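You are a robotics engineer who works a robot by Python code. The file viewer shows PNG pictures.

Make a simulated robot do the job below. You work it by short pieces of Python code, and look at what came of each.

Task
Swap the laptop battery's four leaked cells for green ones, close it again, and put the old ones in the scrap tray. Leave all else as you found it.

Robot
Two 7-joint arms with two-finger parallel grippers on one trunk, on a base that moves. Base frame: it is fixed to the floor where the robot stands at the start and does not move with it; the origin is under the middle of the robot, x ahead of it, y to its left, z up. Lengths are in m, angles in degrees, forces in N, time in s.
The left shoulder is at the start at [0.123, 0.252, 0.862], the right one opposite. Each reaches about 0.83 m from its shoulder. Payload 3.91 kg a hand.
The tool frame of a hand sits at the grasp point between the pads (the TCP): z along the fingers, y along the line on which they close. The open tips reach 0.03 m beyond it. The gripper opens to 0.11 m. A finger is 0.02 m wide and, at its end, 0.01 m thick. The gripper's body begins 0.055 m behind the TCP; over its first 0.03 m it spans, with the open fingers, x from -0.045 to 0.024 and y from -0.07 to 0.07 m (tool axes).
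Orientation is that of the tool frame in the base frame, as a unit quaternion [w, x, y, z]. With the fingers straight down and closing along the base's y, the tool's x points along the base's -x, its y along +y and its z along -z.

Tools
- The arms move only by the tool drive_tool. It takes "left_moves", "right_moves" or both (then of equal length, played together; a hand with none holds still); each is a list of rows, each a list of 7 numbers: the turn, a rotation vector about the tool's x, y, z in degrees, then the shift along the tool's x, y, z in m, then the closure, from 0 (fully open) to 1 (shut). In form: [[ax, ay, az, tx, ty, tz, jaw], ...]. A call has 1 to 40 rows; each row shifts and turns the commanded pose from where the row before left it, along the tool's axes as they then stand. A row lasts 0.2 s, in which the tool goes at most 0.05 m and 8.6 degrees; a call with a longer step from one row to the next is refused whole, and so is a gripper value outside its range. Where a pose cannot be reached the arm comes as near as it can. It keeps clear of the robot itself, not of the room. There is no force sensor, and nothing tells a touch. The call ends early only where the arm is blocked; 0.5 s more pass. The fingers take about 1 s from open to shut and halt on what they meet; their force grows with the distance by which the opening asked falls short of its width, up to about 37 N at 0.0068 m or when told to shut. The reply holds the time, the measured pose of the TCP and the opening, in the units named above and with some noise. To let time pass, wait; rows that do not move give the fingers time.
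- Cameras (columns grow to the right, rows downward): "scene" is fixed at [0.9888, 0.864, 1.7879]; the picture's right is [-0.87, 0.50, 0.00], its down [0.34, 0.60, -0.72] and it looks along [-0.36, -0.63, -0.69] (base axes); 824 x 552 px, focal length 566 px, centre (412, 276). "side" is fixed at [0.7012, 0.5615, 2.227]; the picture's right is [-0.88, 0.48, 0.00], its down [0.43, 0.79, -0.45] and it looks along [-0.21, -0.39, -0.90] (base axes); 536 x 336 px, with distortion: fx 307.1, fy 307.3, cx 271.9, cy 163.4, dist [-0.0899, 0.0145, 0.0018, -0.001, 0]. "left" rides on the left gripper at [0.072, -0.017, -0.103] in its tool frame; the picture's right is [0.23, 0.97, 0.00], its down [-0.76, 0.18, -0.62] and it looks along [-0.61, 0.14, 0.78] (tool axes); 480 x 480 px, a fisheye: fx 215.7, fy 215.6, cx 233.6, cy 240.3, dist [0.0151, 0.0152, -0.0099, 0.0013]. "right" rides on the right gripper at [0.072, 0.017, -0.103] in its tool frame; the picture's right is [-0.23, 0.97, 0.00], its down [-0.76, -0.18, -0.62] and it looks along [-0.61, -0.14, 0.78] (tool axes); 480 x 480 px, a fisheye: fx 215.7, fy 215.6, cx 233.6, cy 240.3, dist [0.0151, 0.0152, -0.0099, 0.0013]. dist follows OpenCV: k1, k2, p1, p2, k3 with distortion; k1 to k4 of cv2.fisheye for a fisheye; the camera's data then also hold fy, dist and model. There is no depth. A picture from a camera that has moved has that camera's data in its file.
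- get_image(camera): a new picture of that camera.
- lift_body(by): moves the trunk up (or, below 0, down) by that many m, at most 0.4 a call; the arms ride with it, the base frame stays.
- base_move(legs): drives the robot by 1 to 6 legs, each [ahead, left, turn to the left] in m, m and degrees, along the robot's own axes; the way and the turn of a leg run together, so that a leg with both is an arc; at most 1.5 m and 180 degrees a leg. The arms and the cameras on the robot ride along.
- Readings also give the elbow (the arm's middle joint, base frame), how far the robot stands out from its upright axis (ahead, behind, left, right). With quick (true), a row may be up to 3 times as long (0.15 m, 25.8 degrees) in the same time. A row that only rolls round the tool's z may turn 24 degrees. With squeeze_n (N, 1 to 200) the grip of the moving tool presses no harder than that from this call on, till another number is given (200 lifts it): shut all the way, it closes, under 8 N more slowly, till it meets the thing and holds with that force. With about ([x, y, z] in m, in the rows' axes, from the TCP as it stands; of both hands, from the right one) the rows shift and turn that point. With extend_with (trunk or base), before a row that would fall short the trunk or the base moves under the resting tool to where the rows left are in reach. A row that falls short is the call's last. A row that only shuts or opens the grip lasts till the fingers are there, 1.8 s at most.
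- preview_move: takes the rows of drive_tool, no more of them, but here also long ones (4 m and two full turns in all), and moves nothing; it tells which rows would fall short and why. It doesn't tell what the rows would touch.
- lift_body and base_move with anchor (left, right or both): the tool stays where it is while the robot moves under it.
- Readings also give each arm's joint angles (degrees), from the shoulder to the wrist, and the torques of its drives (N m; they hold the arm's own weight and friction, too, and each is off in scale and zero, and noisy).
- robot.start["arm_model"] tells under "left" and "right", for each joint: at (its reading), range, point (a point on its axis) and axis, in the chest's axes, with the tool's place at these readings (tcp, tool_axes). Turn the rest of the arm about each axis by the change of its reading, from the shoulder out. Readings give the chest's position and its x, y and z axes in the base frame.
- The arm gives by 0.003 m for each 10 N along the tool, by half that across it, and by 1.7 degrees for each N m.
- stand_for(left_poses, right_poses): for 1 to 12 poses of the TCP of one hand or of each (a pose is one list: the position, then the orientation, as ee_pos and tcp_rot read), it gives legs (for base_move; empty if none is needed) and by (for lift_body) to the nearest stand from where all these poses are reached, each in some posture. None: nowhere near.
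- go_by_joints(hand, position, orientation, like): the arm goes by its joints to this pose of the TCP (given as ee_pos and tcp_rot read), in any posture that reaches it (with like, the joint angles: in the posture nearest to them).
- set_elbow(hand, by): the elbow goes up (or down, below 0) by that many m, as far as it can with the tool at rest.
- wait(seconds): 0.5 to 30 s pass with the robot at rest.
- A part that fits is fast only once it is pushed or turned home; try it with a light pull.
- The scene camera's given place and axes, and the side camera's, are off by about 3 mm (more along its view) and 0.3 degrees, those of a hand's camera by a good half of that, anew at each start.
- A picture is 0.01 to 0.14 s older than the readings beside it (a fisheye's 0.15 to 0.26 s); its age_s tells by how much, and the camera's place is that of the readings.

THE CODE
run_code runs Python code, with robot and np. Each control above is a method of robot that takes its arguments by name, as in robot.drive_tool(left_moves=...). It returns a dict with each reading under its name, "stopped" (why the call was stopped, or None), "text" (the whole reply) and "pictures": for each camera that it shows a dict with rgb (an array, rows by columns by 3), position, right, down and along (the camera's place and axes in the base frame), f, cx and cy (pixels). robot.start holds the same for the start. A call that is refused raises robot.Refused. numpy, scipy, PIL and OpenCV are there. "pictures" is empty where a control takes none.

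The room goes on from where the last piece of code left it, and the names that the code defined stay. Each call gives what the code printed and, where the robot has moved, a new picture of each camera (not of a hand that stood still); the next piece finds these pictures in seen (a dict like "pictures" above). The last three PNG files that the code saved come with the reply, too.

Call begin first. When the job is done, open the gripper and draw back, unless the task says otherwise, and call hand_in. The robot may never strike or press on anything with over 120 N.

Request:
begin()

```text
The code runs in /workdir/runs/start0.
time: 0.0
left_ee_pos: [0.4068, 0.2805, 1.0211]
left_tcp_rot: [0.001, 0.0, 1.0, 0.0]
left_finger_gap: 0.11
left_joint angles: [36.9, 137.7, 43.8, 101.8, 145.0, -102.9, 41.1]
left_joint torques: [4.79, 5.43, 3.08, -4.4, 0.01, 0.03, 0.09]
left_elbow: [0.1745, 0.4588, 1.1164]
right_ee_pos: [0.4691, -0.0957, 1.0074]
right_tcp_rot: [0.0, -0.001, 1.0, 0.0]
right_finger_gap: 0.1098
right_joint angles: [168.5, 22.4, -77.2, 86.7, -55.7, 115.2, -104.0]
right_joint torques: [14.88, 0.51, 5.59, -3.19, 0.05, 0.02, -0.08]
right_elbow: [0.379, -0.352, 1.0506]
trunk travel left (down, up): [-0.129, 0.386]
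robot x, y, heading: [-0.0043, 0.0007, -0.3]
stands out: [0.514, 0.322, 0.542, 0.424]
chest position: [0.1083, -0.0006, 0.8752]
chest axes: [[0.7284, 0.0, -0.6852], [0.0, 1.0, 0.0], [0.6852, 0.0, 0.7284]]
at 0 s; pictures: scene, right, left, side
```

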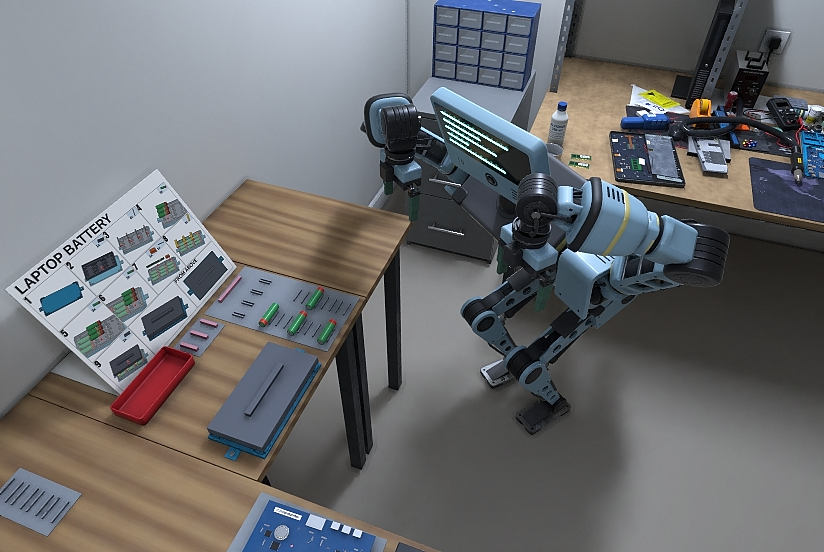

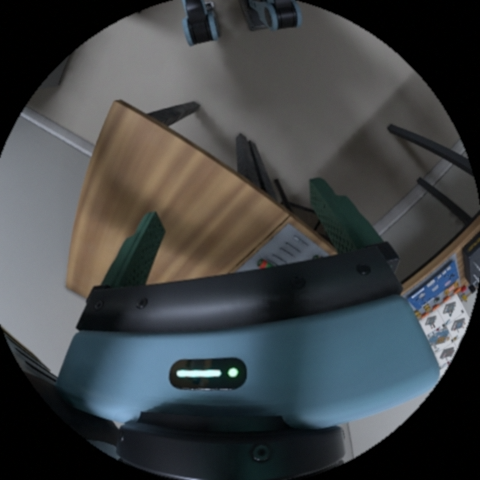

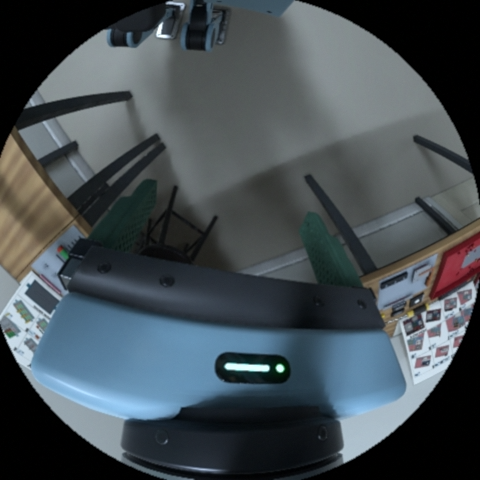

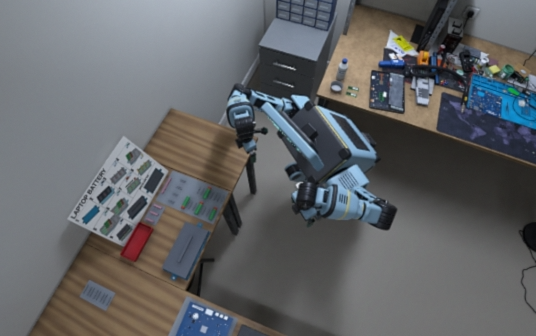

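```python
from PIL import Image
import cv2, os, time
print(os.getcwd())
st=robot.start
print(st.keys())
for k,v in st['pictures'].items():
    print(k,{a:b for a,b in v.items() if a!='rgb'}, v['rgb'].shape)
print(st['arm_model'])
def crop(img,box,s,name):
    x0,y0,x1,y1=box
    im=Image.fromarray(img).crop(box).resize((int((x1-x0)*s),int((y1-y0)*s)),Image.LANCZOS)
    im.save(name)
img=st['pictures']['scene']['rgb']
crop(img,(0,160,250,400),4.5,'a.png')
crop(img,(100,250,380,480),4.5,'b.png')
```

```text
/workdir/runs/start0
dict_keys(['stopped', 'text', 'time', 'left_ee_pos', 'left_tcp_rot', 'left_finger_gap', 'left_joint angles', 'left_joint torques', 'left_elbow', 'right_ee_pos', 'right_tcp_rot', 'right_finger_gap', 'right_joint angles', 'right_joint torques', 'right_elbow', 'trunk travel left (down, up)', 'robot x, y, heading', 'stands out', 'chest position', 'chest axes', 'pictures', 'arm_model'])
scene {'position': array([0.9888, 0.864 , 1.7879]), 'right': array([-0.8681,  0.4963,  0.    ]), 'down': array([ 0.3435,  0.6009, -0.7217]), 'along': array([-0.3582, -0.6266, -0.6922]), 'f': 565.8, 'cx': 412.0, 'cy': 276.0, 'age_s': 0.013} (552, 824, 3)
right {'position': array([ 0.3955, -0.0778,  1.1121]), 'right': array([0.2279, 0.9736, 0.0016]), 'down': array([ 0.7602, -0.1789,  0.6245]), 'along': array([ 0.6083, -0.1411, -0.781 ]), 'f': 215.7, 'cx': 233.6, 'cy': 240.3, 'fy': 215.6, 'dist': array([ 0.0151,  0.0152, -0.0099,  0.0013]), 'model': 'fisheye', 'age_s': 0.178} (480, 480, 3)
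left {'position': array([0.3351, 0.2644, 1.1239]), 'right': array([-2.303e-01,  9.731e-01,  9.000e-04]), 'down': array([0.7604, 0.1794, 0.6242]), 'along': array([ 0.6073,  0.1444, -0.7812]), 'f': 215.7, 'cx': 233.6, 'cy': 240.3, 'fy': 215.6, 'dist': array([ 0.0151,  0.0152, -0.0099,  0.0013]), 'model': 'fisheye', 'age_s': 0.215} (480, 480, 3)
side {'position': array([0.7012, 0.5615, 2.227 ]), 'right': array([-0.8789,  0.477 ,  0.    ]), 'down': array([ 0.4271,  0.7868, -0.4456]), 'along': array([-0.2125, -0.3916, -0.8953]), 'f': 307.1, 'cx': 271.9, 'cy': 163.4, 'fy': 307.3, 'dist': array([-0.0899,  0.0145,  0.0018, -0.001 ,  0.    ]), 'model': 'radial', 'age_s': 0.017} (336, 536, 3)
{'left': {'at': [36.88, 137.75, 43.81, 101.83, 144.96, -102.88, 41.07], 'range': [[-66.0, 170.0], [-23.0, 147.0], [-147.0, 147.0], [2.0, 144.0], [-164.0, 164.0], [-115.0, 115.0], [-172.0, 172.0]], 'point': [[0.02, 0.182, 0.0], [0.02, 0.252, 0.0], [-0.0244, 0.3191, 0.0591], [-0.1189, 0.4604, 0.2212], [-0.0925, 0.4142, 0.3091], [-0.0126, 0.2806, 0.4484], [0.0251, 0.2806, 0.4084]], 'axis': [[0.0, -1.0, 0.0], [0.7998, 0.0, 0.6002], [0.4443, -0.6724, -0.592], [0.8449, 0.5342, 0.0273], [-0.3826, 0.6393, -0.667], [-0.4773, -0.7549, -0.4498], [-0.6859, 0.0001, 0.7277]], 'slides': [False, False, False, False, False, False, False], 'tcp': [0.1177, 0.2806, 0.3102], 'tool_axes': [[-0.7277, -0.0014, -0.6859], [-0.001, 1.0, -0.001], [0.6859, -0.0001, -0.7277]]}, 'right': {'at': [168.48, 22.36, -77.2, 86.68, -55.72, 115.16, -103.99], 'range': [[-66.0, 170.0], [-23.0, 147.0], [-147.0, 147.0], [2.0, 144.0], [-164.0, 164.0], [-115.0, 115.0], [-172.0, 172.0]], 'point': [[0.02, -0.182, 0.0], [0.02, -0.252, 0.0], [0.0384, -0.29, 0.0905], [0.0772, -0.3516, 0.3138], [0.0699, -0.2782, 0.3854], [0.0424, -0.0947, 0.4814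], [0.08, -0.0947, 0.4414]], 'axis': [[0.0, -1.0, 0.0], [0.9799, 0.0, -0.1996], [0.1846, -0.3805, 0.9062], [-0.9724, -0.2049, 0.1121], [-0.1321, 0.8783, 0.4596], [-0.7068, 0.2417, -0.6649], [0.6852, 0.0001, -0.7283]], 'slides': [False, False, False, False, False, False, False], 'tcp': [0.1726, -0.0947, 0.343], 'tool_axes': [[-0.7283, 0.0, -0.6852], [-0.0001, 1.0, 0.0], [0.6852, 0.0001, -0.7283]]}}
at 0 s; pictures: a.png, b.png
```

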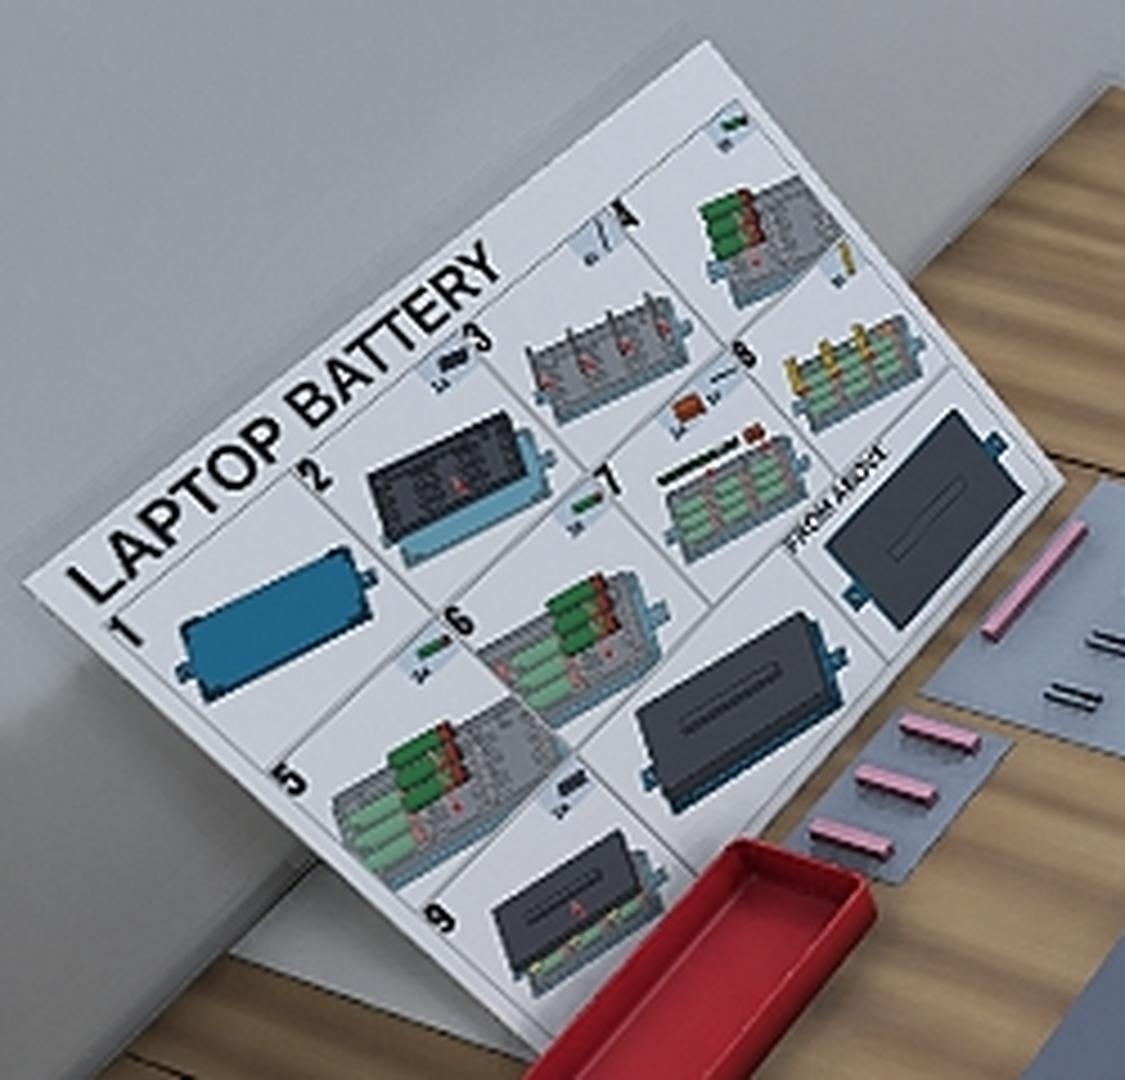

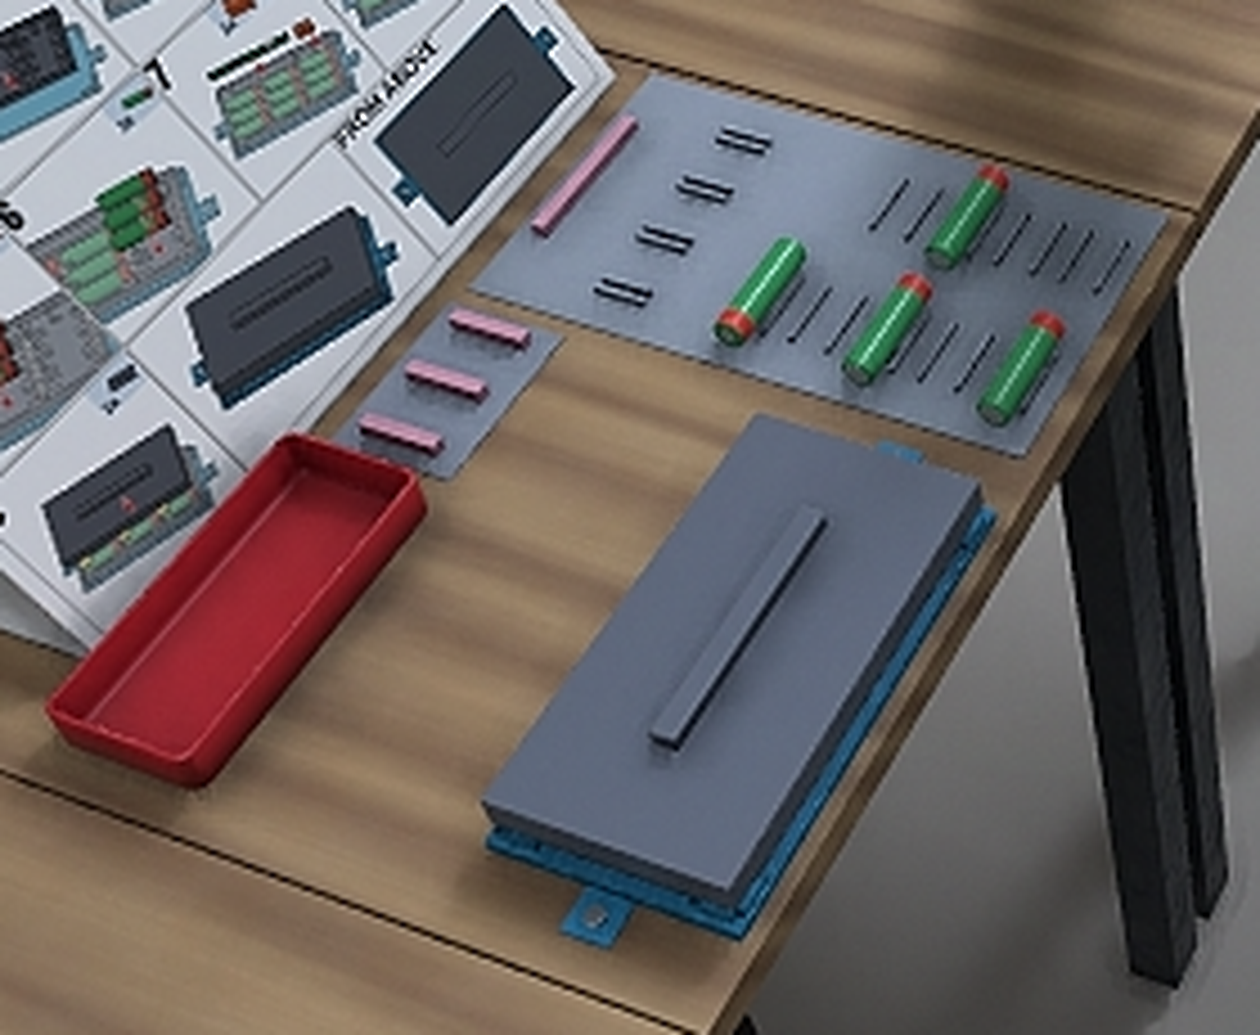

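```python
from scipy.spatial.transform import Rotation as Rot
def camR(c): return np.array([c['right'],c['down'],c['along']]).T
def KD(c):
    return np.array([[c['f'],0,c['cx']],[0,c.get('fy',c['f']),c['cy']],[0,0,1.]])
def ray(c,u,v):
    m=c.get('model')
    if m=='fisheye':
        x=(u-c['cx'])/c['f'];y=(v-c['cy'])/c['fy'];td=np.hypot(x,y);t=td;k=c['dist']
        for i in range(20):
            f=t*(1+k[0]*t**2+k[1]*t**4+k[2]*t**6+k[3]*t**8)-td
            df=1+3*k[0]*t**2+5*k[1]*t**4+7*k[2]*t**6+9*k[3]*t**8
            t-=f/df
        d=np.array([np.sin(t)*x/max(td,1e-9),np.sin(t)*y/max(td,1e-9),np.cos(t)])
    elif m=='radial':
        p=cv2.undistortPoints(np.array([[[u,v]]],float),KD(c),np.array(c['dist'],float))[0,0]
        d=np.array([p[0],p[1],1])
    else:
        d=np.array([(u-c['cx'])/c['f'],(v-c['cy'])/c['f'],1])
    d=camR(c)@d
    return d/np.linalg.norm(d)
def proj(c,P):
    P=np.atleast_2d(np.array(P,float))
    q=(P-c['position'])@camR(c)
    m=c.get('model')
    if m=='fisheye':
        r=np.hypot(q[:,0],q[:,1]);t=np.arctan2(r,q[:,2]);k=c['dist']
        td=t*(1+k[0]*t**2+k[1]*t**4+k[2]*t**6+k[3]*t**8)
        s=td/np.maximum(r,1e-12)
        return np.c_[c['cx']+c['f']*q[:,0]*s,c['cy']+c['fy']*q[:,1]*s]
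    x=q[:,0]/q[:,2];y=q[:,1]/q[:,2]
    if m=='radial':
        k1,k2,p1,p2,k3=c['dist'];r2=x*x+y*y;a=1+k1*r2+k2*r2*r2+k3*r2**3
        x,y=x*a+2*p1*x*y+p2*(r2+2*x*x),y*a+p1*(r2+2*y*y)+2*p2*x*y
    return np.c_[c['cx']+c['f']*x,c['cy']+c.get('fy',c['f'])*y]
def onz(c,u,v,z):
    d=ray(c,u,v);return c['position']+d*(z-c['position'][2])/d[2]
def tri(obs):
    A=np.zeros((3,3));b=np.zeros(3)
    for c,u,v in obs:
        d=ray(c,u,v);M=np.eye(3)-np.outer(d,d);A+=M;b+=M@c['position']
    P=np.linalg.solve(A,b)
    return P,[np.round(proj(c,P)[0]-[u,v],1) for c,u,v in obs]
np.set_printoptions(precision=4,suppress=True,linewidth=150)
S=st['pictures']['scene'];D=st['pictures']['side']
print(tri([(S,410,220),(D,249,145)]))
print(tri([(S,246,178),(D,171,108)]))
crop(D['rgb'],(50,100,270,336),5,'a.png')
for z in (0.72,0.74,0.76):
  print(z,[onz(S,*p,z) for p in [(410,220),(246,178),(364,298),(262,480),(232,453),(300,350)]])
```

```text
(array([ 0.4189, -0.1733,  0.8624]), [array([-5.6, -1.2]), array([2.9, 0.7])])
(array([ 0.7056, -0.6511,  0.8064]), [array([0.5, 0.1]), array([-0.3,  0. ])])
0.72 [array([ 0.3194, -0.3193,  0.72  ]), array([ 0.6819, -0.7858,  0.72  ]), array([ 0.5867, -0.0928,  0.72  ]), array([0.9841, 0.2568, 0.72  ]), array([1.0184, 0.1701, 0.72  ]), array([ 0.7968, -0.0134,  0.72  ])]
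0.74 [array([ 0.3319, -0.2971,  0.74  ]), array([ 0.6876, -0.7549,  0.74  ]), array([ 0.5942, -0.0749,  0.74  ]), array([0.9842, 0.2682, 0.74  ]), array([1.0178, 0.1831, 0.74  ]), array([0.8004, 0.0031, 0.74  ])]
0.76 [array([ 0.3445, -0.2749,  0.76  ]), array([ 0.6934, -0.724 ,  0.76  ]), array([ 0.6018, -0.057 ,  0.76  ]), array([0.9843, 0.2796, 0.76  ]), array([1.0173, 0.1961, 0.76  ]), array([0.804 , 0.0195, 0.76  ])]
at 0 s; pictures: a.png
```

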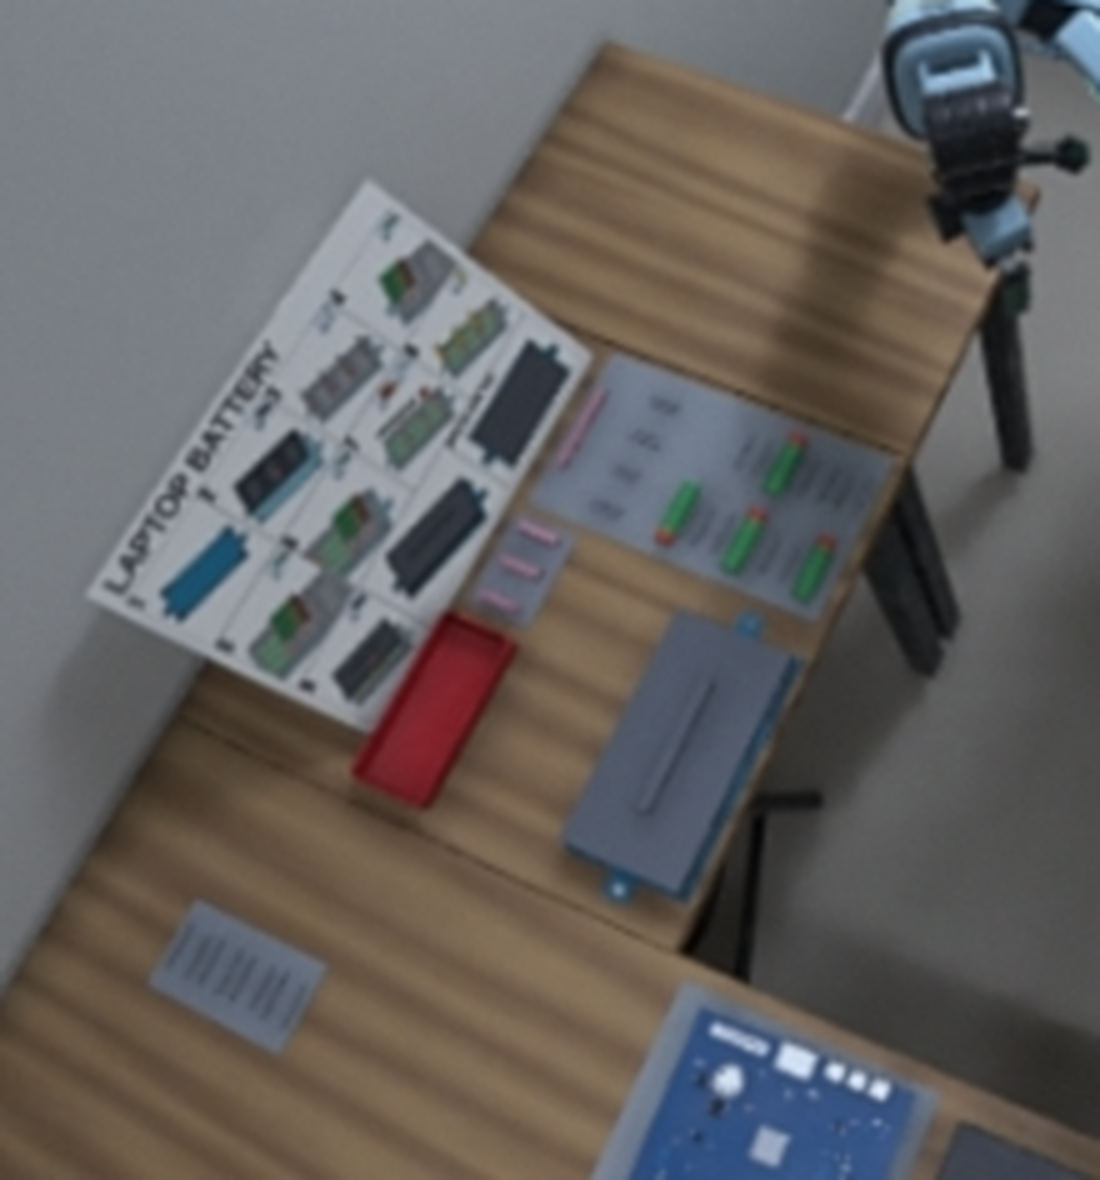

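```python
def sb(x,y): return (S,100+x/4.5-0.5,250+y/4.5-0.5)
def da(x,y): return (D,50+x/5-0.5,100+y/5-0.5)
pts={'screw':[sb(596,914),da(619,888)],
'lidBL':[sb(484,803),da(566,846)],
'lidBR':[sb(733,892),da(675,889)],
'lidTL':[sb(757,414),da(681,611)],
'lidTR':[sb(981,483),da(789,651)],
'mat1':[sb(1022,457),da(817,615)],
'mat2':[sb(1168,214),da(897,461)],
'mat3':[sb(651,73),da(611,354)],
'mat4':[sb(470,290),da(529,503)],
'c1':[sb(760,292),da(679,512)],
'c2':[sb(888,330),da(744,542)],
'c3':[sb(1021,367),da(814,569)],
'c4':[sb(967,217),da(787,465)],
'rib1':[sb(664,738),da(646,808)],
'rib2':[sb(815,511),da(712,681)],
'tray1':[sb(48,710),da(355,771)],
'tray2':[sb(195,768),da(424,803)],
'tray3':[sb(420,474),da(515,640)],
'tray4':[sb(288,434),da(449,614)],
'tabcorner':[sb(1190,213),da(907,457)],
}
for k,v in pts.items(): print(k,*tri(v))
```

```text
screw [1.016  0.2265 0.8083] [array([-0.1, -0. ]), array([0., 0.])]
lidBL [1.0385 0.1798 0.8464] [array([1.2, 0. ]), array([-0.5,  0. ])]
lidBR [0.9655 0.2562 0.8283] [array([-1.5, -0.2]), array([0.7, 0. ])]
lidTL [0.8692 0.0284 0.8389] [array([0.5, 0. ]), array([-0.2,  0. ])]
lidTR [0.7926 0.1089 0.8272] [array([-1.2, -0.2]), array([0.6, 0.1])]
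mat1 [0.7591 0.076  0.7898] [array([-0.2, -0. ]), array([0.1, 0. ])]
mat2 [ 0.6264 -0.0258  0.8038] [array([0.5, 0.1]), array([-0.2, -0. ])]
mat3 [ 0.8354 -0.2705  0.807 ] [array([-0.5, -0.1]), array([0.3, 0. ])]
mat4 [ 0.9673 -0.1596  0.8017] [array([ 0.2, -0. ]), array([-0.1,  0. ])]
c1 [ 0.8371 -0.0768  0.8081] [array([0.1, 0. ]), array([-0.1,  0. ])]
c2 [ 0.791  -0.0154  0.8131] [array([-0.4, -0.1]), array([0.2, 0. ])]
c3 [0.7422 0.0417 0.8137] [array([-0.3, -0.1]), array([0.1, 0. ])]
c4 [ 0.7239 -0.0698  0.8122] [array([0.2, 0. ]), array([-0.1,  0. ])]
rib1 [0.9642 0.1805 0.8385] [array([0.6, 0. ]), array([-0.3,  0. ])]
rib2 [0.867  0.1069 0.8507] [array([0.5, 0. ]), array([-0.2,  0. ])]
tray1 [1.1948 0.0215 0.824 ] [array([ 0.6, -0. ]), array([-0.2,  0.1])]
tray2 [1.1471 0.0765 0.816 ] [array([-0.2, -0. ]), array([0.1, 0. ])]
tray3 [ 1.0192 -0.0219  0.8319] [array([0.5, 0. ]), array([-0.2,  0. ])]
tray4 [ 1.0672 -0.0742  0.835 ] [array([0.8, 0. ]), array([-0.4,  0. ])]
tabcorner [ 0.6145 -0.0265  0.798 ] [array([-0., -0.]), array([0., 0.])]
at 0 s; pictures: none, as the robot has not moved
```

```python
z=0.80
for p in [(410,220),(246,178),(364,298),(262,480)]: print(onz(S,*p,z))
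def ortho(c,origin,ex,ey,rx,ry,res,name=None,grid=None):
    # image right = ex, image up = ey
    origin=np.array(origin,float);ex=np.array(ex,float);ey=np.array(ey,float)
    xs=np.arange(rx[0],rx[1],res);ys=np.arange(ry[1],ry[0],-res)
    X,Y=np.meshgrid(xs,ys)
    P=origin+X.reshape(-1,1)*ex+Y.reshape(-1,1)*ey
    uv=proj(c,P).astype(np.float32)
    out=cv2.remap(c['rgb'],uv[:,0].reshape(X.shape),uv[:,1].reshape(X.shape),cv2.INTER_CUBIC)
    out=np.ascontiguousarray(out)
    if grid:
        for g in np.arange(np.ceil(rx[0]/grid)*grid,rx[1],grid):
            x=int(round((g-rx[0])/res));cv2.line(out,(x,0),(x,10),(255,255,0),1);cv2.putText(out,'%d'%round(g*1000),(x-12,22),0,0.4,(255,255,0),1)
            for h in np.arange(np.ceil(ry[0]/grid)*grid,ry[1],grid):
                y=int(round((ry[1]-h)/res));cv2.circle(out,(x,y),1,(255,255,0),-1)
        for g in np.arange(np.ceil(ry[0]/grid)*grid,ry[1],grid):
            y=int(round((ry[1]-g)/res));cv2.line(out,(0,y),(10,y),(255,255,0),1);cv2.putText(out,'%d'%round(g*1000),(12,y+4),0,0.4,(255,255,0),1)
    if name: Image.fromarray(out).save(name)
    return out
a=onz(S,410,220,z);b=onz(S,262,480,z)
ang=np.degrees(np.arctan2(*(b-a)[[1,0]]));print(ang)
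H=ang-90
fw=np.array([np.cos(np.radians(H)),np.sin(np.radians(H)),0]);lf=np.array([-fw[1],fw[0],0])
ortho(S,(0.9,0.1,0.8),-lf,fw,(-0.6,0.7),(-0.5,0.6),0.001,'a.png',0.1)
ortho(D,(0.9,0.1,0.8),-lf,fw,(-1.0,1.0),(-1.2,0.6),0.002,'b.png',0.2)
```

```text
[ 0.3695 -0.2306  0.8   ]
[ 0.7049 -0.6623  0.8   ]
[ 0.6168 -0.0211  0.8   ]
[0.9844 0.3023 0.8   ]
40.914685016889706
at 0 s; pictures: a.png, b.png
```

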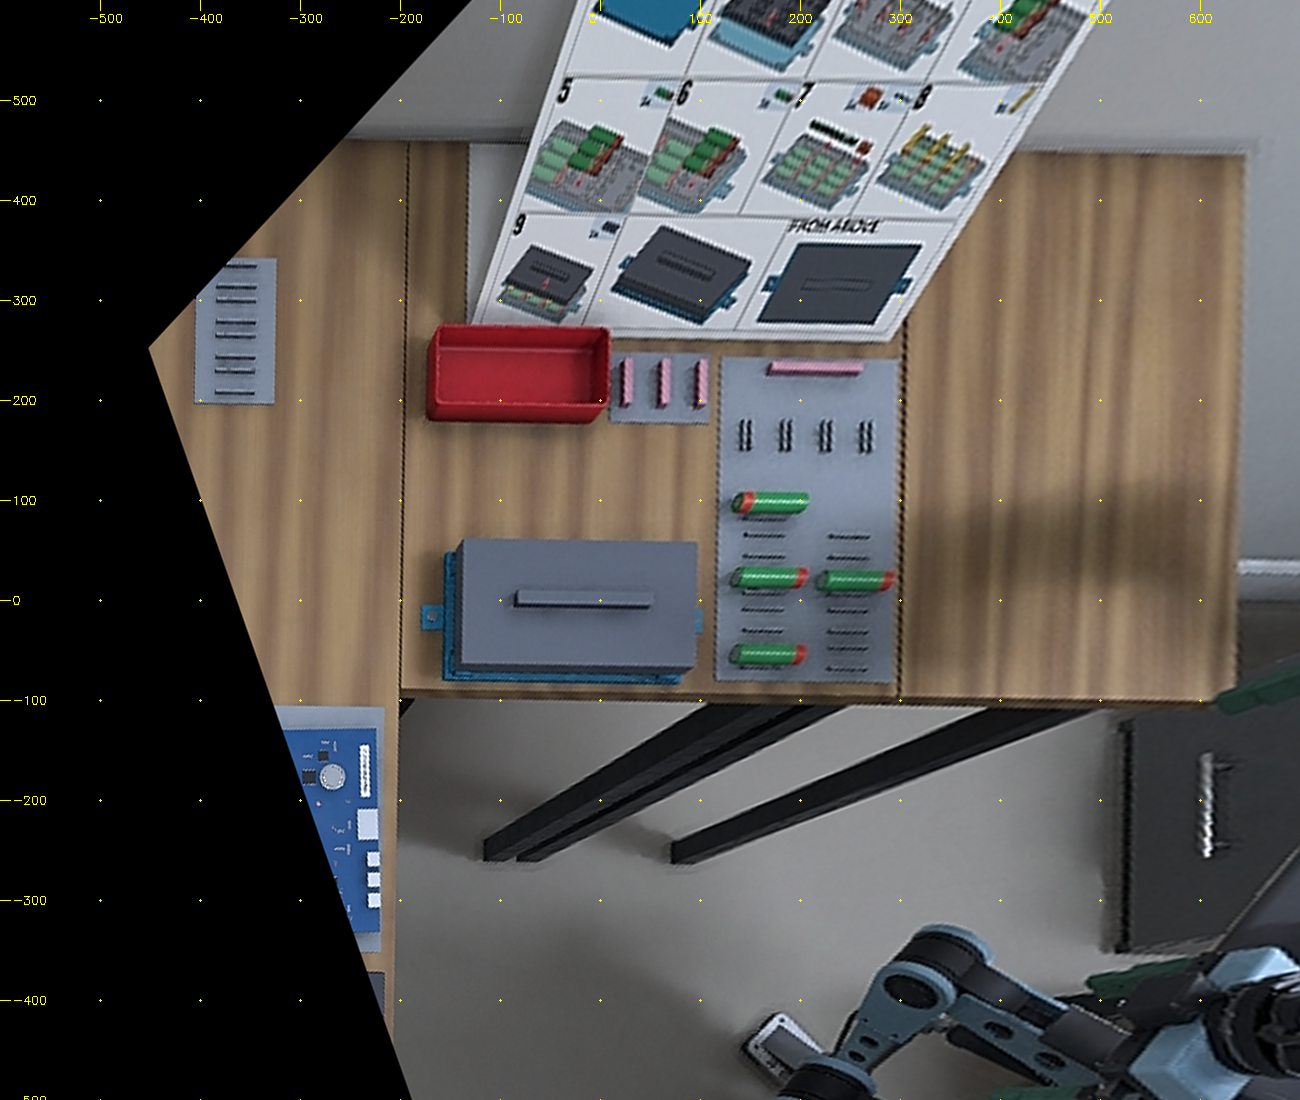

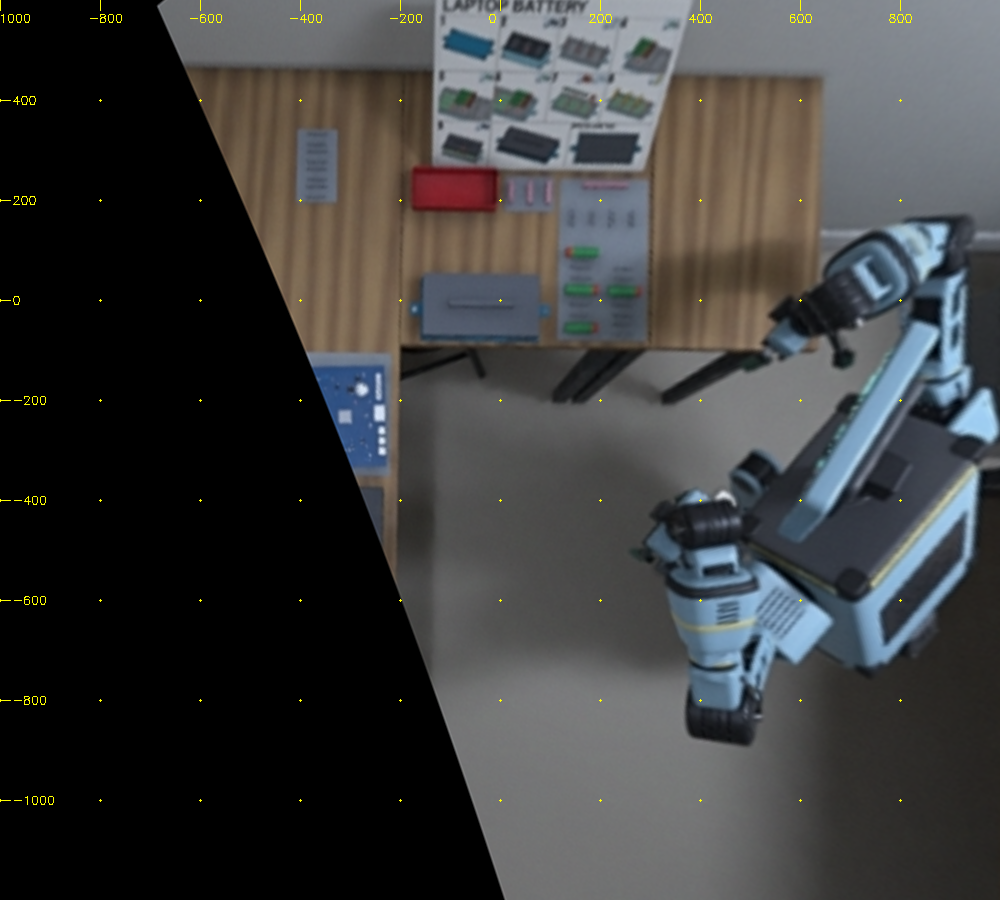

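```python
def show(r,keys=None):
    print(r['text'] if keys is None else {k:r[k] for k in keys})
r=robot.lift_body(by=0.28);show(r)
```

```text
time: 4.0
left_ee_pos: [0.4071, 0.2809, 1.3005]
left_tcp_rot: [-0.001, -0.001, 1.0, 0.0]
left_finger_gap: 0.11
left_joint angles: [12.6, 144.1, 40.4, 92.0, 143.8, -99.7, 33.6]
left_joint torques: [6.66, 4.31, 3.49, -4.68, 0.07, -0.07, 0.08]
left_elbow: [0.1481, 0.4317, 1.4192]
right_ee_pos: [0.4689, -0.0961, 1.2854]
right_tcp_rot: [-0.001, -0.001, 1.0, 0.0]
right_finger_gap: 0.1098
right_joint angles: [150.2, 18.3, -82.3, 73.8, -61.3, 115.1, -115.8]
right_joint torques: [17.09, 0.33, 6.04, -2.87, 0.03, 0.15, -0.05]
right_elbow: [0.3281, -0.3269, 1.3333]
trunk travel left (down, up): [-0.409, 0.106]
robot x, y, heading: [-0.0043, 0.0007, -0.3]
stands out: [0.519, 0.287, 0.513, 0.4]
chest position: [0.0429, -0.0009, 1.1542]
chest axes: [[0.8996, 0.0, -0.4367], [0.0, 1.0, -0.0001], [0.4367, 0.0001, 0.8996]]
at 4 s; pictures: scene, right, left, side
```

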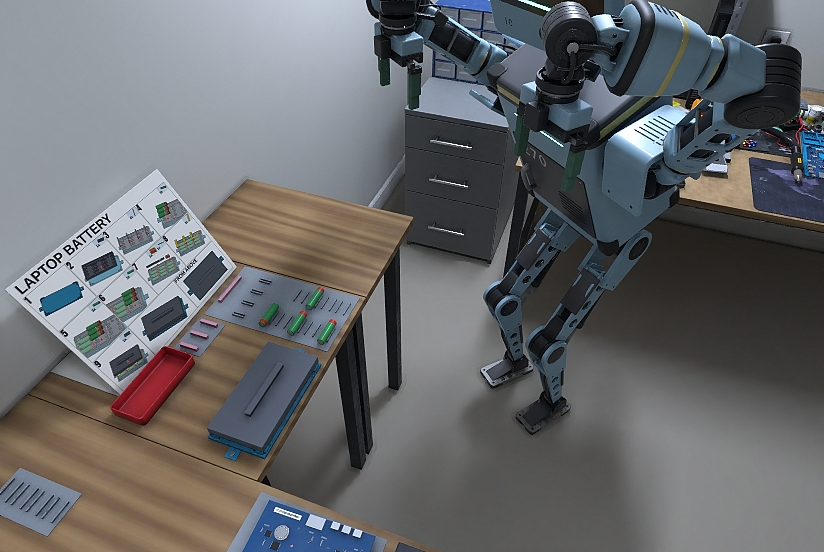

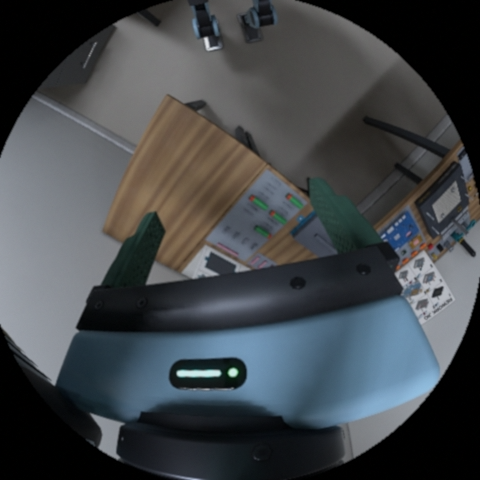

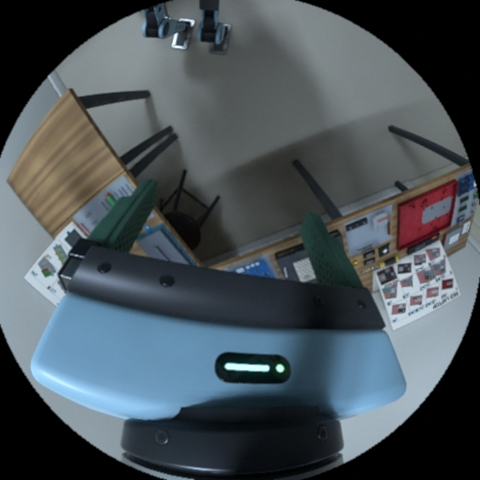

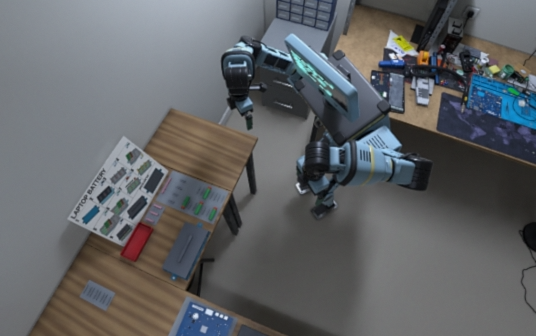

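```python
from scipy.optimize import least_squares
AM=st['arm_model']
def q2R(q): return Rot.from_quat([q[1],q[2],q[3],q[0]]).as_matrix()
def R2q(R):
    q=Rot.from_matrix(R).as_quat();return [float(q[3]),float(q[0]),float(q[1]),float(q[2])]
def rv(v): return Rot.from_rotvec(v).as_matrix()
def fk(h,q,full=False):
    m=AM[h];R=np.eye(3);t=np.zeros(3);pts=[]
    for i in range(7):
        a=np.array(m['axis'][i]);a/=np.linalg.norm(a);p=np.array(m['point'][i])
        pts.append(R@p+t)
        Ri=rv(a*np.radians(q[i]-m['at'][i]))
        t=R@(p-Ri@p)+t;R=R@Ri
    P=R@np.array(m['tcp'])+t;Rt=R@np.array(m['tool_axes']).T
    return (P,Rt,pts) if full else (P,Rt)
def chest(r): return np.array(r['chest position']),np.array(r['chest axes']).T
cp,cR=chest(r)
for h in('left','right'):
    P,Rt=fk(h,r[h+'_joint angles']);print(cp+cR@P,r[h+'_ee_pos'],R2q(cR@Rt))
def ik(h,P,R,cp,cR,q0,w=0.02):
    rg=np.array(AM[h]['range']);mid=rg.mean(1);half=(rg[:,1]-rg[:,0])/2
    Pc=cR.T@(P-cp);Rc=cR.T@R
    def f(q):
        p,Rt=fk(h,q)
        return np.r_[(p-Pc)*10,Rot.from_matrix(Rc.T@Rt).as_rotvec()*2,w*((q-mid)/half)**3]
    s=least_squares(f,np.clip(q0,rg[:,0]+.1,rg[:,1]-.1),bounds=(rg[:,0],rg[:,1]),x_scale=30,max_nfev=60)
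    return s.x,np.linalg.norm(s.fun[:6]),np.min(np.minimum(s.x-rg[:,0],rg[:,1]-s.x))
Rd=np.diag([-1.,1,-1])
rng=np.random.default_rng(0)
for h,y in(('left',0.15),('right',-0.1)):
  for P in ([0.42,y,0.83],[0.42,y,1.0],[0.62,y,0.85]):
    sols=[]
    for i in range(6):
        rg=np.array(AM[h]['range']);q,e,mg=ik(h,np.array(P),Rd,cp,cR,rng.uniform(rg[:,0],rg[:,1])*0.7)
        if e<0.01 and not any(np.abs(q-s).max()<8 for s in sols):
            sols.append(q);print(h,P,q.round(0),round(mg),cp+cR@fk(h,q,True)[2][3])
print(onz(D,213,261,0),onz(D,200,292,0),onz(S,358,466,0),onz(S,393,388,0))
```

```text
[0.4061 0.28   1.2989] [0.4071, 0.2809, 1.3005] [-0.0010231855870120943, -0.0001304771737165151, 0.9999993800571909, -0.0004194665604566244]
[ 0.469  -0.0954  1.2854] [0.4689, -0.0961, 1.2854] [-0.0004341753625501528, -0.0008159116896504647, 0.9999995712649693, 5.700654846154297e-05]
left [0.42, 0.15, 1.0] [ 128.   41.  -95.  119.  -81.   88. -102.] 25 [0.3282 0.4446 1.1981]
left [0.42, 0.15, 1.0] [127.  41. -94. 119.  98. -88.  78.] 25 [0.3288 0.4448 1.1937]
left [0.62, 0.15, 0.85] [ 109.   20.  -97.   63.  -92.   79. -136.] 36 [0.3811 0.3356 1.1013]
left [0.62, 0.15, 0.85] [ 96.  19. -72.  63.  69. -91.  41.] 24 [0.3697 0.3306 1.0457]
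right [0.42, -0.1, 0.83] [104.  30. -98. 112.  75. -81.  83.] 32 [ 0.3552 -0.3962  1.0782]
right [0.42, -0.1, 1.0] [127.  32. -95. 115.  99. -87.  83.] 28 [ 0.355  -0.4016  1.2007]
right [0.62, -0.1, 0.85] [105.  13. -90.  58.  82. -82.  46.] 33 [ 0.3864 -0.297   1.084 ]
right [0.62, -0.1, 0.85] [  82.    1.  -36.   58.   31. -106.   30.] 9 [ 0.3513 -0.24    0.9807]
[0.9045 0.0647 0.    ] [1.0683 0.2124 0.    ] [ 0.6827 -0.0393  0.    ] [ 0.4299 -0.2586  0.    ]
at 4 s; pictures: none, as the robot has not moved
```

```python
r=robot.base_move(legs=[[0.3,0.25,0],[0,0,-49.2],[0.04,0.22,0]]);show(r)
```

```text
time: 11.4
left_ee_pos: [0.9725, 0.2528, 1.3004]
left_tcp_rot: [0.001, 0.402, 0.916, 0.0]
left_finger_gap: 0.11
left_joint angles: [12.7, 144.2, 40.5, 91.8, 143.8, -99.8, 33.6]
left_joint torques: [6.3, 4.27, 3.32, -4.45, 0.04, -0.02, 0.1]
left_elbow: [0.91, 0.5452, 1.415]
right_ee_pos: [0.7375, -0.0471, 1.288]
right_tcp_rot: [0.0, 0.402, 0.915, 0.001]
right_finger_gap: 0.1098
right_joint angles: [150.4, 18.3, -82.3, 73.7, -61.2, 115.2, -115.8]
right_joint torques: [16.37, 0.62, 5.67, -2.53, 0.01, 0.11, -0.07]
right_elbow: [0.4668, -0.1016, 1.3315]
trunk travel left (down, up): [-0.409, 0.105]
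robot x, y, heading: [0.4921, 0.3613, -47.7]
stands out: [0.519, 0.287, 0.513, 0.4]
chest position: [0.52, 0.3314, 1.1542]
chest axes: [[0.6072, -0.6636, -0.4369], [0.7376, 0.6752, -0.0004], [0.2953, -0.322, 0.8995]]
at 11 s; pictures: scene, right, left, side
```

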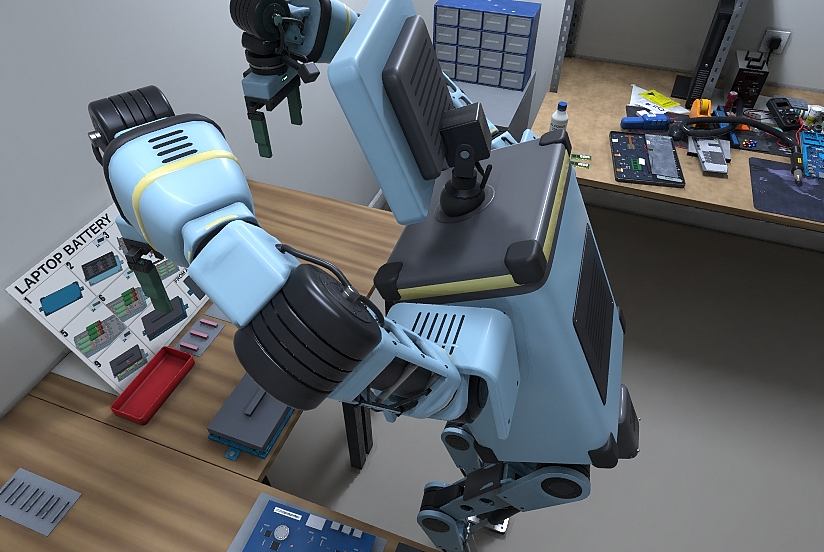

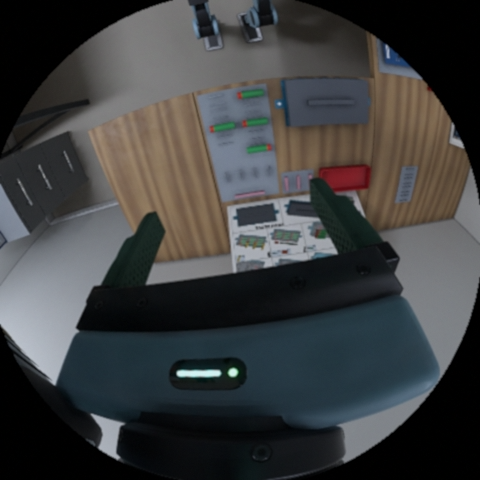

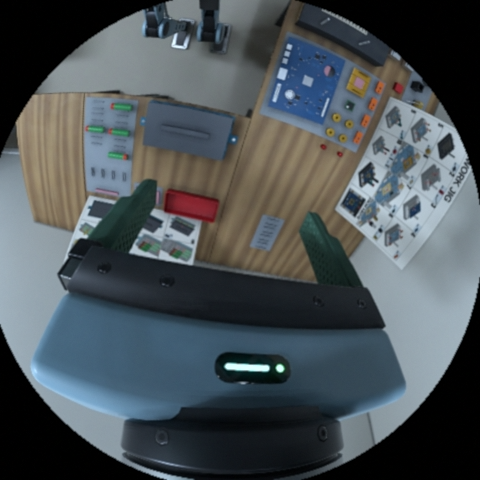

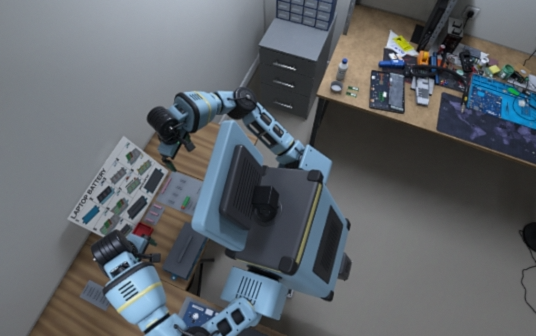

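```python
H=-49.7
O=np.array([0.9,0.1,0.8])
def setT(Hd):
    global RT
    fw=np.array([np.cos(np.radians(Hd)),np.sin(np.radians(Hd)),0]);RT=np.array([[fw[1],-fw[0],0],fw,[0,0,1]]).T
setT(H)
def T2B(p): return O+np.array(p,float)@RT.T
def B2T(p): return (np.array(p,float)-O)@RT
R0=np.array([[0,-1,0],[-1,0,0],[0,0,-1.]]).T
def Rt(yaw=0,pitch=0,roll=0):
    # yaw about table z (ccw from above); pitch about tool y (+ = fingers swing to tool +x, camera side); roll about tool x
    return rv(np.array([0,0,np.radians(yaw)]))@R0@rv(np.array([0,np.radians(pitch),0]))@rv(np.array([np.radians(roll),0,0]))
last=r
def pose(h,r=None):
    r=r or last
    return B2T(r[h+'_ee_pos']),RT.T@q2R(r[h+'_tcp_rot'])
def ikT(h,P,R,q0=None,r=None):
    r=r or last;cp,cR=chest(r)
    q0=np.array(r[h+'_joint angles'] if q0 is None else q0,float)
    q,e,mg=ik(h,T2B(P),RT@R,cp,cR,q0)
    return q,e,mg,B2T(cp+cR@fk(h,q,True)[2][3])
def ik(h,P,R,cp,cR,q0,w=0.02):
    rg=np.array(AM[h]['range']);mid=rg.mean(1);half=(rg[:,1]-rg[:,0])/2
    Pc=cR.T@(P-cp);Rc=cR.T@R
    def f(q,w):
        p,Rt_=fk(h,q)
        return np.r_[(p-Pc)*10,Rot.from_matrix(Rc.T@Rt_).as_rotvec()*2,w*((q-mid)/half)**3]
    x=np.clip(q0,rg[:,0]+.1,rg[:,1]-.1)
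    for ww in (0.3,0.03):
        s=least_squares(f,x,args=(ww,),bounds=(rg[:,0],rg[:,1]),x_scale=30,max_nfev=40);x=s.x
    return s.x,np.linalg.norm(s.fun[:6]),np.min(np.minimum(s.x-rg[:,0],rg[:,1]-s.x))
print(B2T(last['chest position']),pose('left'),pose('right'))
for h in('left','right'):
  for P in ([-0.10,-0.02,0.04],[0.05,-0.02,0.04],[0.17,-0.05,0.03],[0.26,0.02,0.03],[-0.08,0.21,0.06],[0.47,0.03,0.04]):
    for yaw in(-90,0,90):
        out=[]
        for q0 in ([110,30,-95,100,-85,85,-100+yaw*0],[110,30,-95,100,95,-88,70]):
            q0=np.array(q0,float)
            best=None
            for d in(-80,80):
                q1=q0.copy();q1[6]+=d
                s=ikT(h,P,Rt(yaw),q1)
                if s[1]<0.01 and (best is None or s[2]>best[2]): best=s
            out.append('--' if best is None else str(best[0].round(0).astype(int))+' m%d'%best[2])
        print(h,P,yaw,*out)
```

```text
[ 0.1401 -0.4223  0.3542] (array([-0.1541, -0.0696,  0.5004]), array([[ 0.0403, -0.9992, -0.0009],
       [-0.9992, -0.0403,  0.0018],
       [-0.0018,  0.0008, -1.    ]])) (array([0.2191, 0.0071, 0.488 ]), array([[ 0.0395, -0.9992, -0.0018],
       [-0.9992, -0.0395, -0.0009],
       [ 0.0008,  0.0018, -1.    ]]))
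left [-0.1, -0.02, 0.04] -90 [ 100   49  -90  111 -105   82  151] m20 [102  49 -93 111  76 -81 -28] m32
left [-0.1, -0.02, 0.04] 0 [ 106   49  -98  111 -102   78 -118] m32 [102  49 -93 111  76 -81  62] m32
left [-0.1, -0.02, 0.04] 90 [ 104   49  -96  111 -103   79  -28] m32 [ 96  49 -86 111  74 -85 151] m21
left [0.05, -0.02, 0.04] -90 [ 102   26  -93  104 -105   85  167] m4 [106  25 -98 104  78 -80 -12] m34
left [0.05, -0.02, 0.04] 0 [ 109   25 -102  104 -100   77 -101] m37 [106  25 -98 104  78 -80  78] m34
left [0.05, -0.02, 0.04] 90 [ 109   25 -101  104 -100   78  -11] m37 [ 97  26 -88 104  72 -89 166] m5
left [0.17, -0.05, 0.03] -90 [  87    6  -80   95 -118   98  172] m0 [105   6 -99  95  78 -81  -2] m29
left [0.17, -0.05, 0.03] 0 [ 108    6 -103   95  -99   77  -91] m28 [104   6 -99  95  78 -81  88] m29
left [0.17, -0.05, 0.03] 90 [ 108    6 -102   95 -100   78   -1] m28 [ 87   6 -80  95  62 -98 172] m0
left [0.26, 0.02, 0.03] -90 [ 102  -13  -94   60 -101   82  162] m9 [101 -13 -93  60  77 -83 -18] m9
left [0.26, 0.02, 0.03] 0 [ 104  -13  -98   60  -98   80 -108] m9 [101 -13 -93  60  77 -83  72] m9
left [0.26, 0.02, 0.03] 90 [104 -13 -97  60 -98  80 -18] m9 [ 97 -13 -87  60  71 -87 161] m9
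left [-0.08, 0.21, 0.06] -90 [108  10 -92  32 -91  81 110] m29 [105  10 -82  32  79 -84 -71] m29
left [-0.08, 0.21, 0.06] 0 [ 108   10  -93   32  -91   81 -160] m11 [105  10 -82  32  79 -84  19] m29
left [-0.08, 0.21, 0.06] 90 [108  10 -92  32 -91  81 -70] m29 [105  10 -81  32  78 -84 109] m29
left [0.47, 0.03, 0.04] -90 -- --
left [0.47, 0.03, 0.04] 0 -- --
left [0.47, 0.03, 0.04] 90 -- --
right [-0.1, -0.02, 0.04] -90 -- --
right [-0.1, -0.02, 0.04] 0 -- --
right [-0.1, -0.02, 0.04] 90 -- --
right [0.05, -0.02, 0.04] -90 [ 108    0 -101   83  -97   79   -3] m22 [ 92   0 -81  83  65 -95 172] m0
right [0.05, -0.02, 0.04] 0 [ 108    0 -101   83  -97   79  -93] m22 [105   0 -97  83  80 -82  86] m23
right [0.05, -0.02, 0.04] 90 -- [105   0 -97  83  80 -82  -4] m23
right [0.17, -0.05, 0.03] -90 [ 108   21 -103  107 -102   77    1] m36 [  82   20  -74  107   61 -101  172] m0
right [0.17, -0.05, 0.03] 0 [ 108   21 -103  107 -102   77  -89] m36 [105  21 -99 107  76 -80  90] m34
right [0.17, -0.05, 0.03] 90 -- [ 105   21 -100  107   76  -80    0] m34
right [0.26, 0.02, 0.03] -90 [ 106   33  -99  101 -101   78  -18] m37 [ 96  33 -85 101  72 -87 160] m11
right [0.26, 0.02, 0.03] 0 [ 107   33 -100  101 -101   77 -107] m38 [103  33 -95 101  77 -80  72] m34
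right [0.26, 0.02, 0.03] 90 -- [103  33 -96 101  77 -80 -18] m34
right [-0.08, 0.21, 0.06] -90 -- --
right [-0.08, 0.21, 0.06] 0 -- --
right [-0.08, 0.21, 0.06] 90 -- --
right [0.47, 0.03, 0.04] -90 [ 100   61  -90  103 -100   79  -45] m36 [ 95  61 -83 103  78 -81 134] m33
right [0.47, 0.03, 0.04] 0 [ 102   61  -92  103 -100   78 -135] m37 [ 97  61 -86 103  79 -80  45] m34
right [0.47, 0.03, 0.04] 90 -- [ 97  61 -86 103  79 -80 -45] m34
at 11 s; pictures: none, as the robot has not moved
```

```python
def gj(h,P,R,q0):
    global last
    q,e,mg,el=ikT(h,P,R,q0);print(q.round(0),e,mg,el)
    last=robot.go_by_joints(hand=h,position=[float(x) for x in T2B(P)],orientation=R2q(RT@R),like=[float(x) for x in q])
    print(last['stopped'],last[h+'_joint angles'],pose(h)[0])
gj('right',[0.40,0.0,0.30],Rt(0),[120,45,-95,100,95,-85,70])
gj('left',[-0.08,0.0,0.30],Rt(0),[120,45,-95,100,95,-85,70])
show(last)
```

```text
[ 137.   55.  -91.  109.  107. -101.   58.] 0.0003427140348827768 13.961800198066868 [ 0.6387 -0.1837  0.4224]
None [135.0, 55.0, -88.9, 109.5, 106.1, -101.9, 58.3] [0.3996 0.0001 0.2982]
[137.  43. -92. 105. 108. -98.  60.] 0.00030479784849547754 17.135481405078338 [-0.3279 -0.1766  0.4387]
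None [135.5, 43.6, -88.8, 104.6, 107.3, -100.1, 60.7] [-0.0801  0.0004  0.3015]
time: 23.1
left_ee_pos: [0.9613, 0.1515, 1.1015]
left_tcp_rot: [0.0, 0.421, 0.907, 0.0]
left_finger_gap: 0.11
left_joint angles: [135.5, 43.6, -88.8, 104.6, 107.3, -100.1, 60.7]
left_joint torques: [9.97, -0.99, 5.34, -1.78, -0.07, 0.02, 0.03]
left_elbow: [1.0397, 0.4451, 1.2267]
right_ee_pos: [0.5952, -0.1591, 1.0987]
right_tcp_rot: [0.001, 0.417, 0.909, -0.001]
right_finger_gap: 0.1098
right_joint angles: [135.7, 54.9, -88.0, 109.2, 106.5, -102.9, 58.3]
right_joint torques: [13.85, -2.5, 7.08, -1.55, 0.04, 0.02, -0.04]
right_elbow: [0.2946, -0.1764, 1.2135]
trunk travel left (down, up): [-0.409, 0.105]
robot x, y, heading: [0.4922, 0.3614, -47.7]
stands out: [0.523, 0.289, 0.525, 0.575]
chest position: [0.5202, 0.3296, 1.1505]
chest axes: [[0.6048, -0.6607, -0.4447], [0.7377, 0.6752, 0.0001], [0.3001, -0.3281, 0.8957]]
at 23 s; pictures: scene, right, left, side
```

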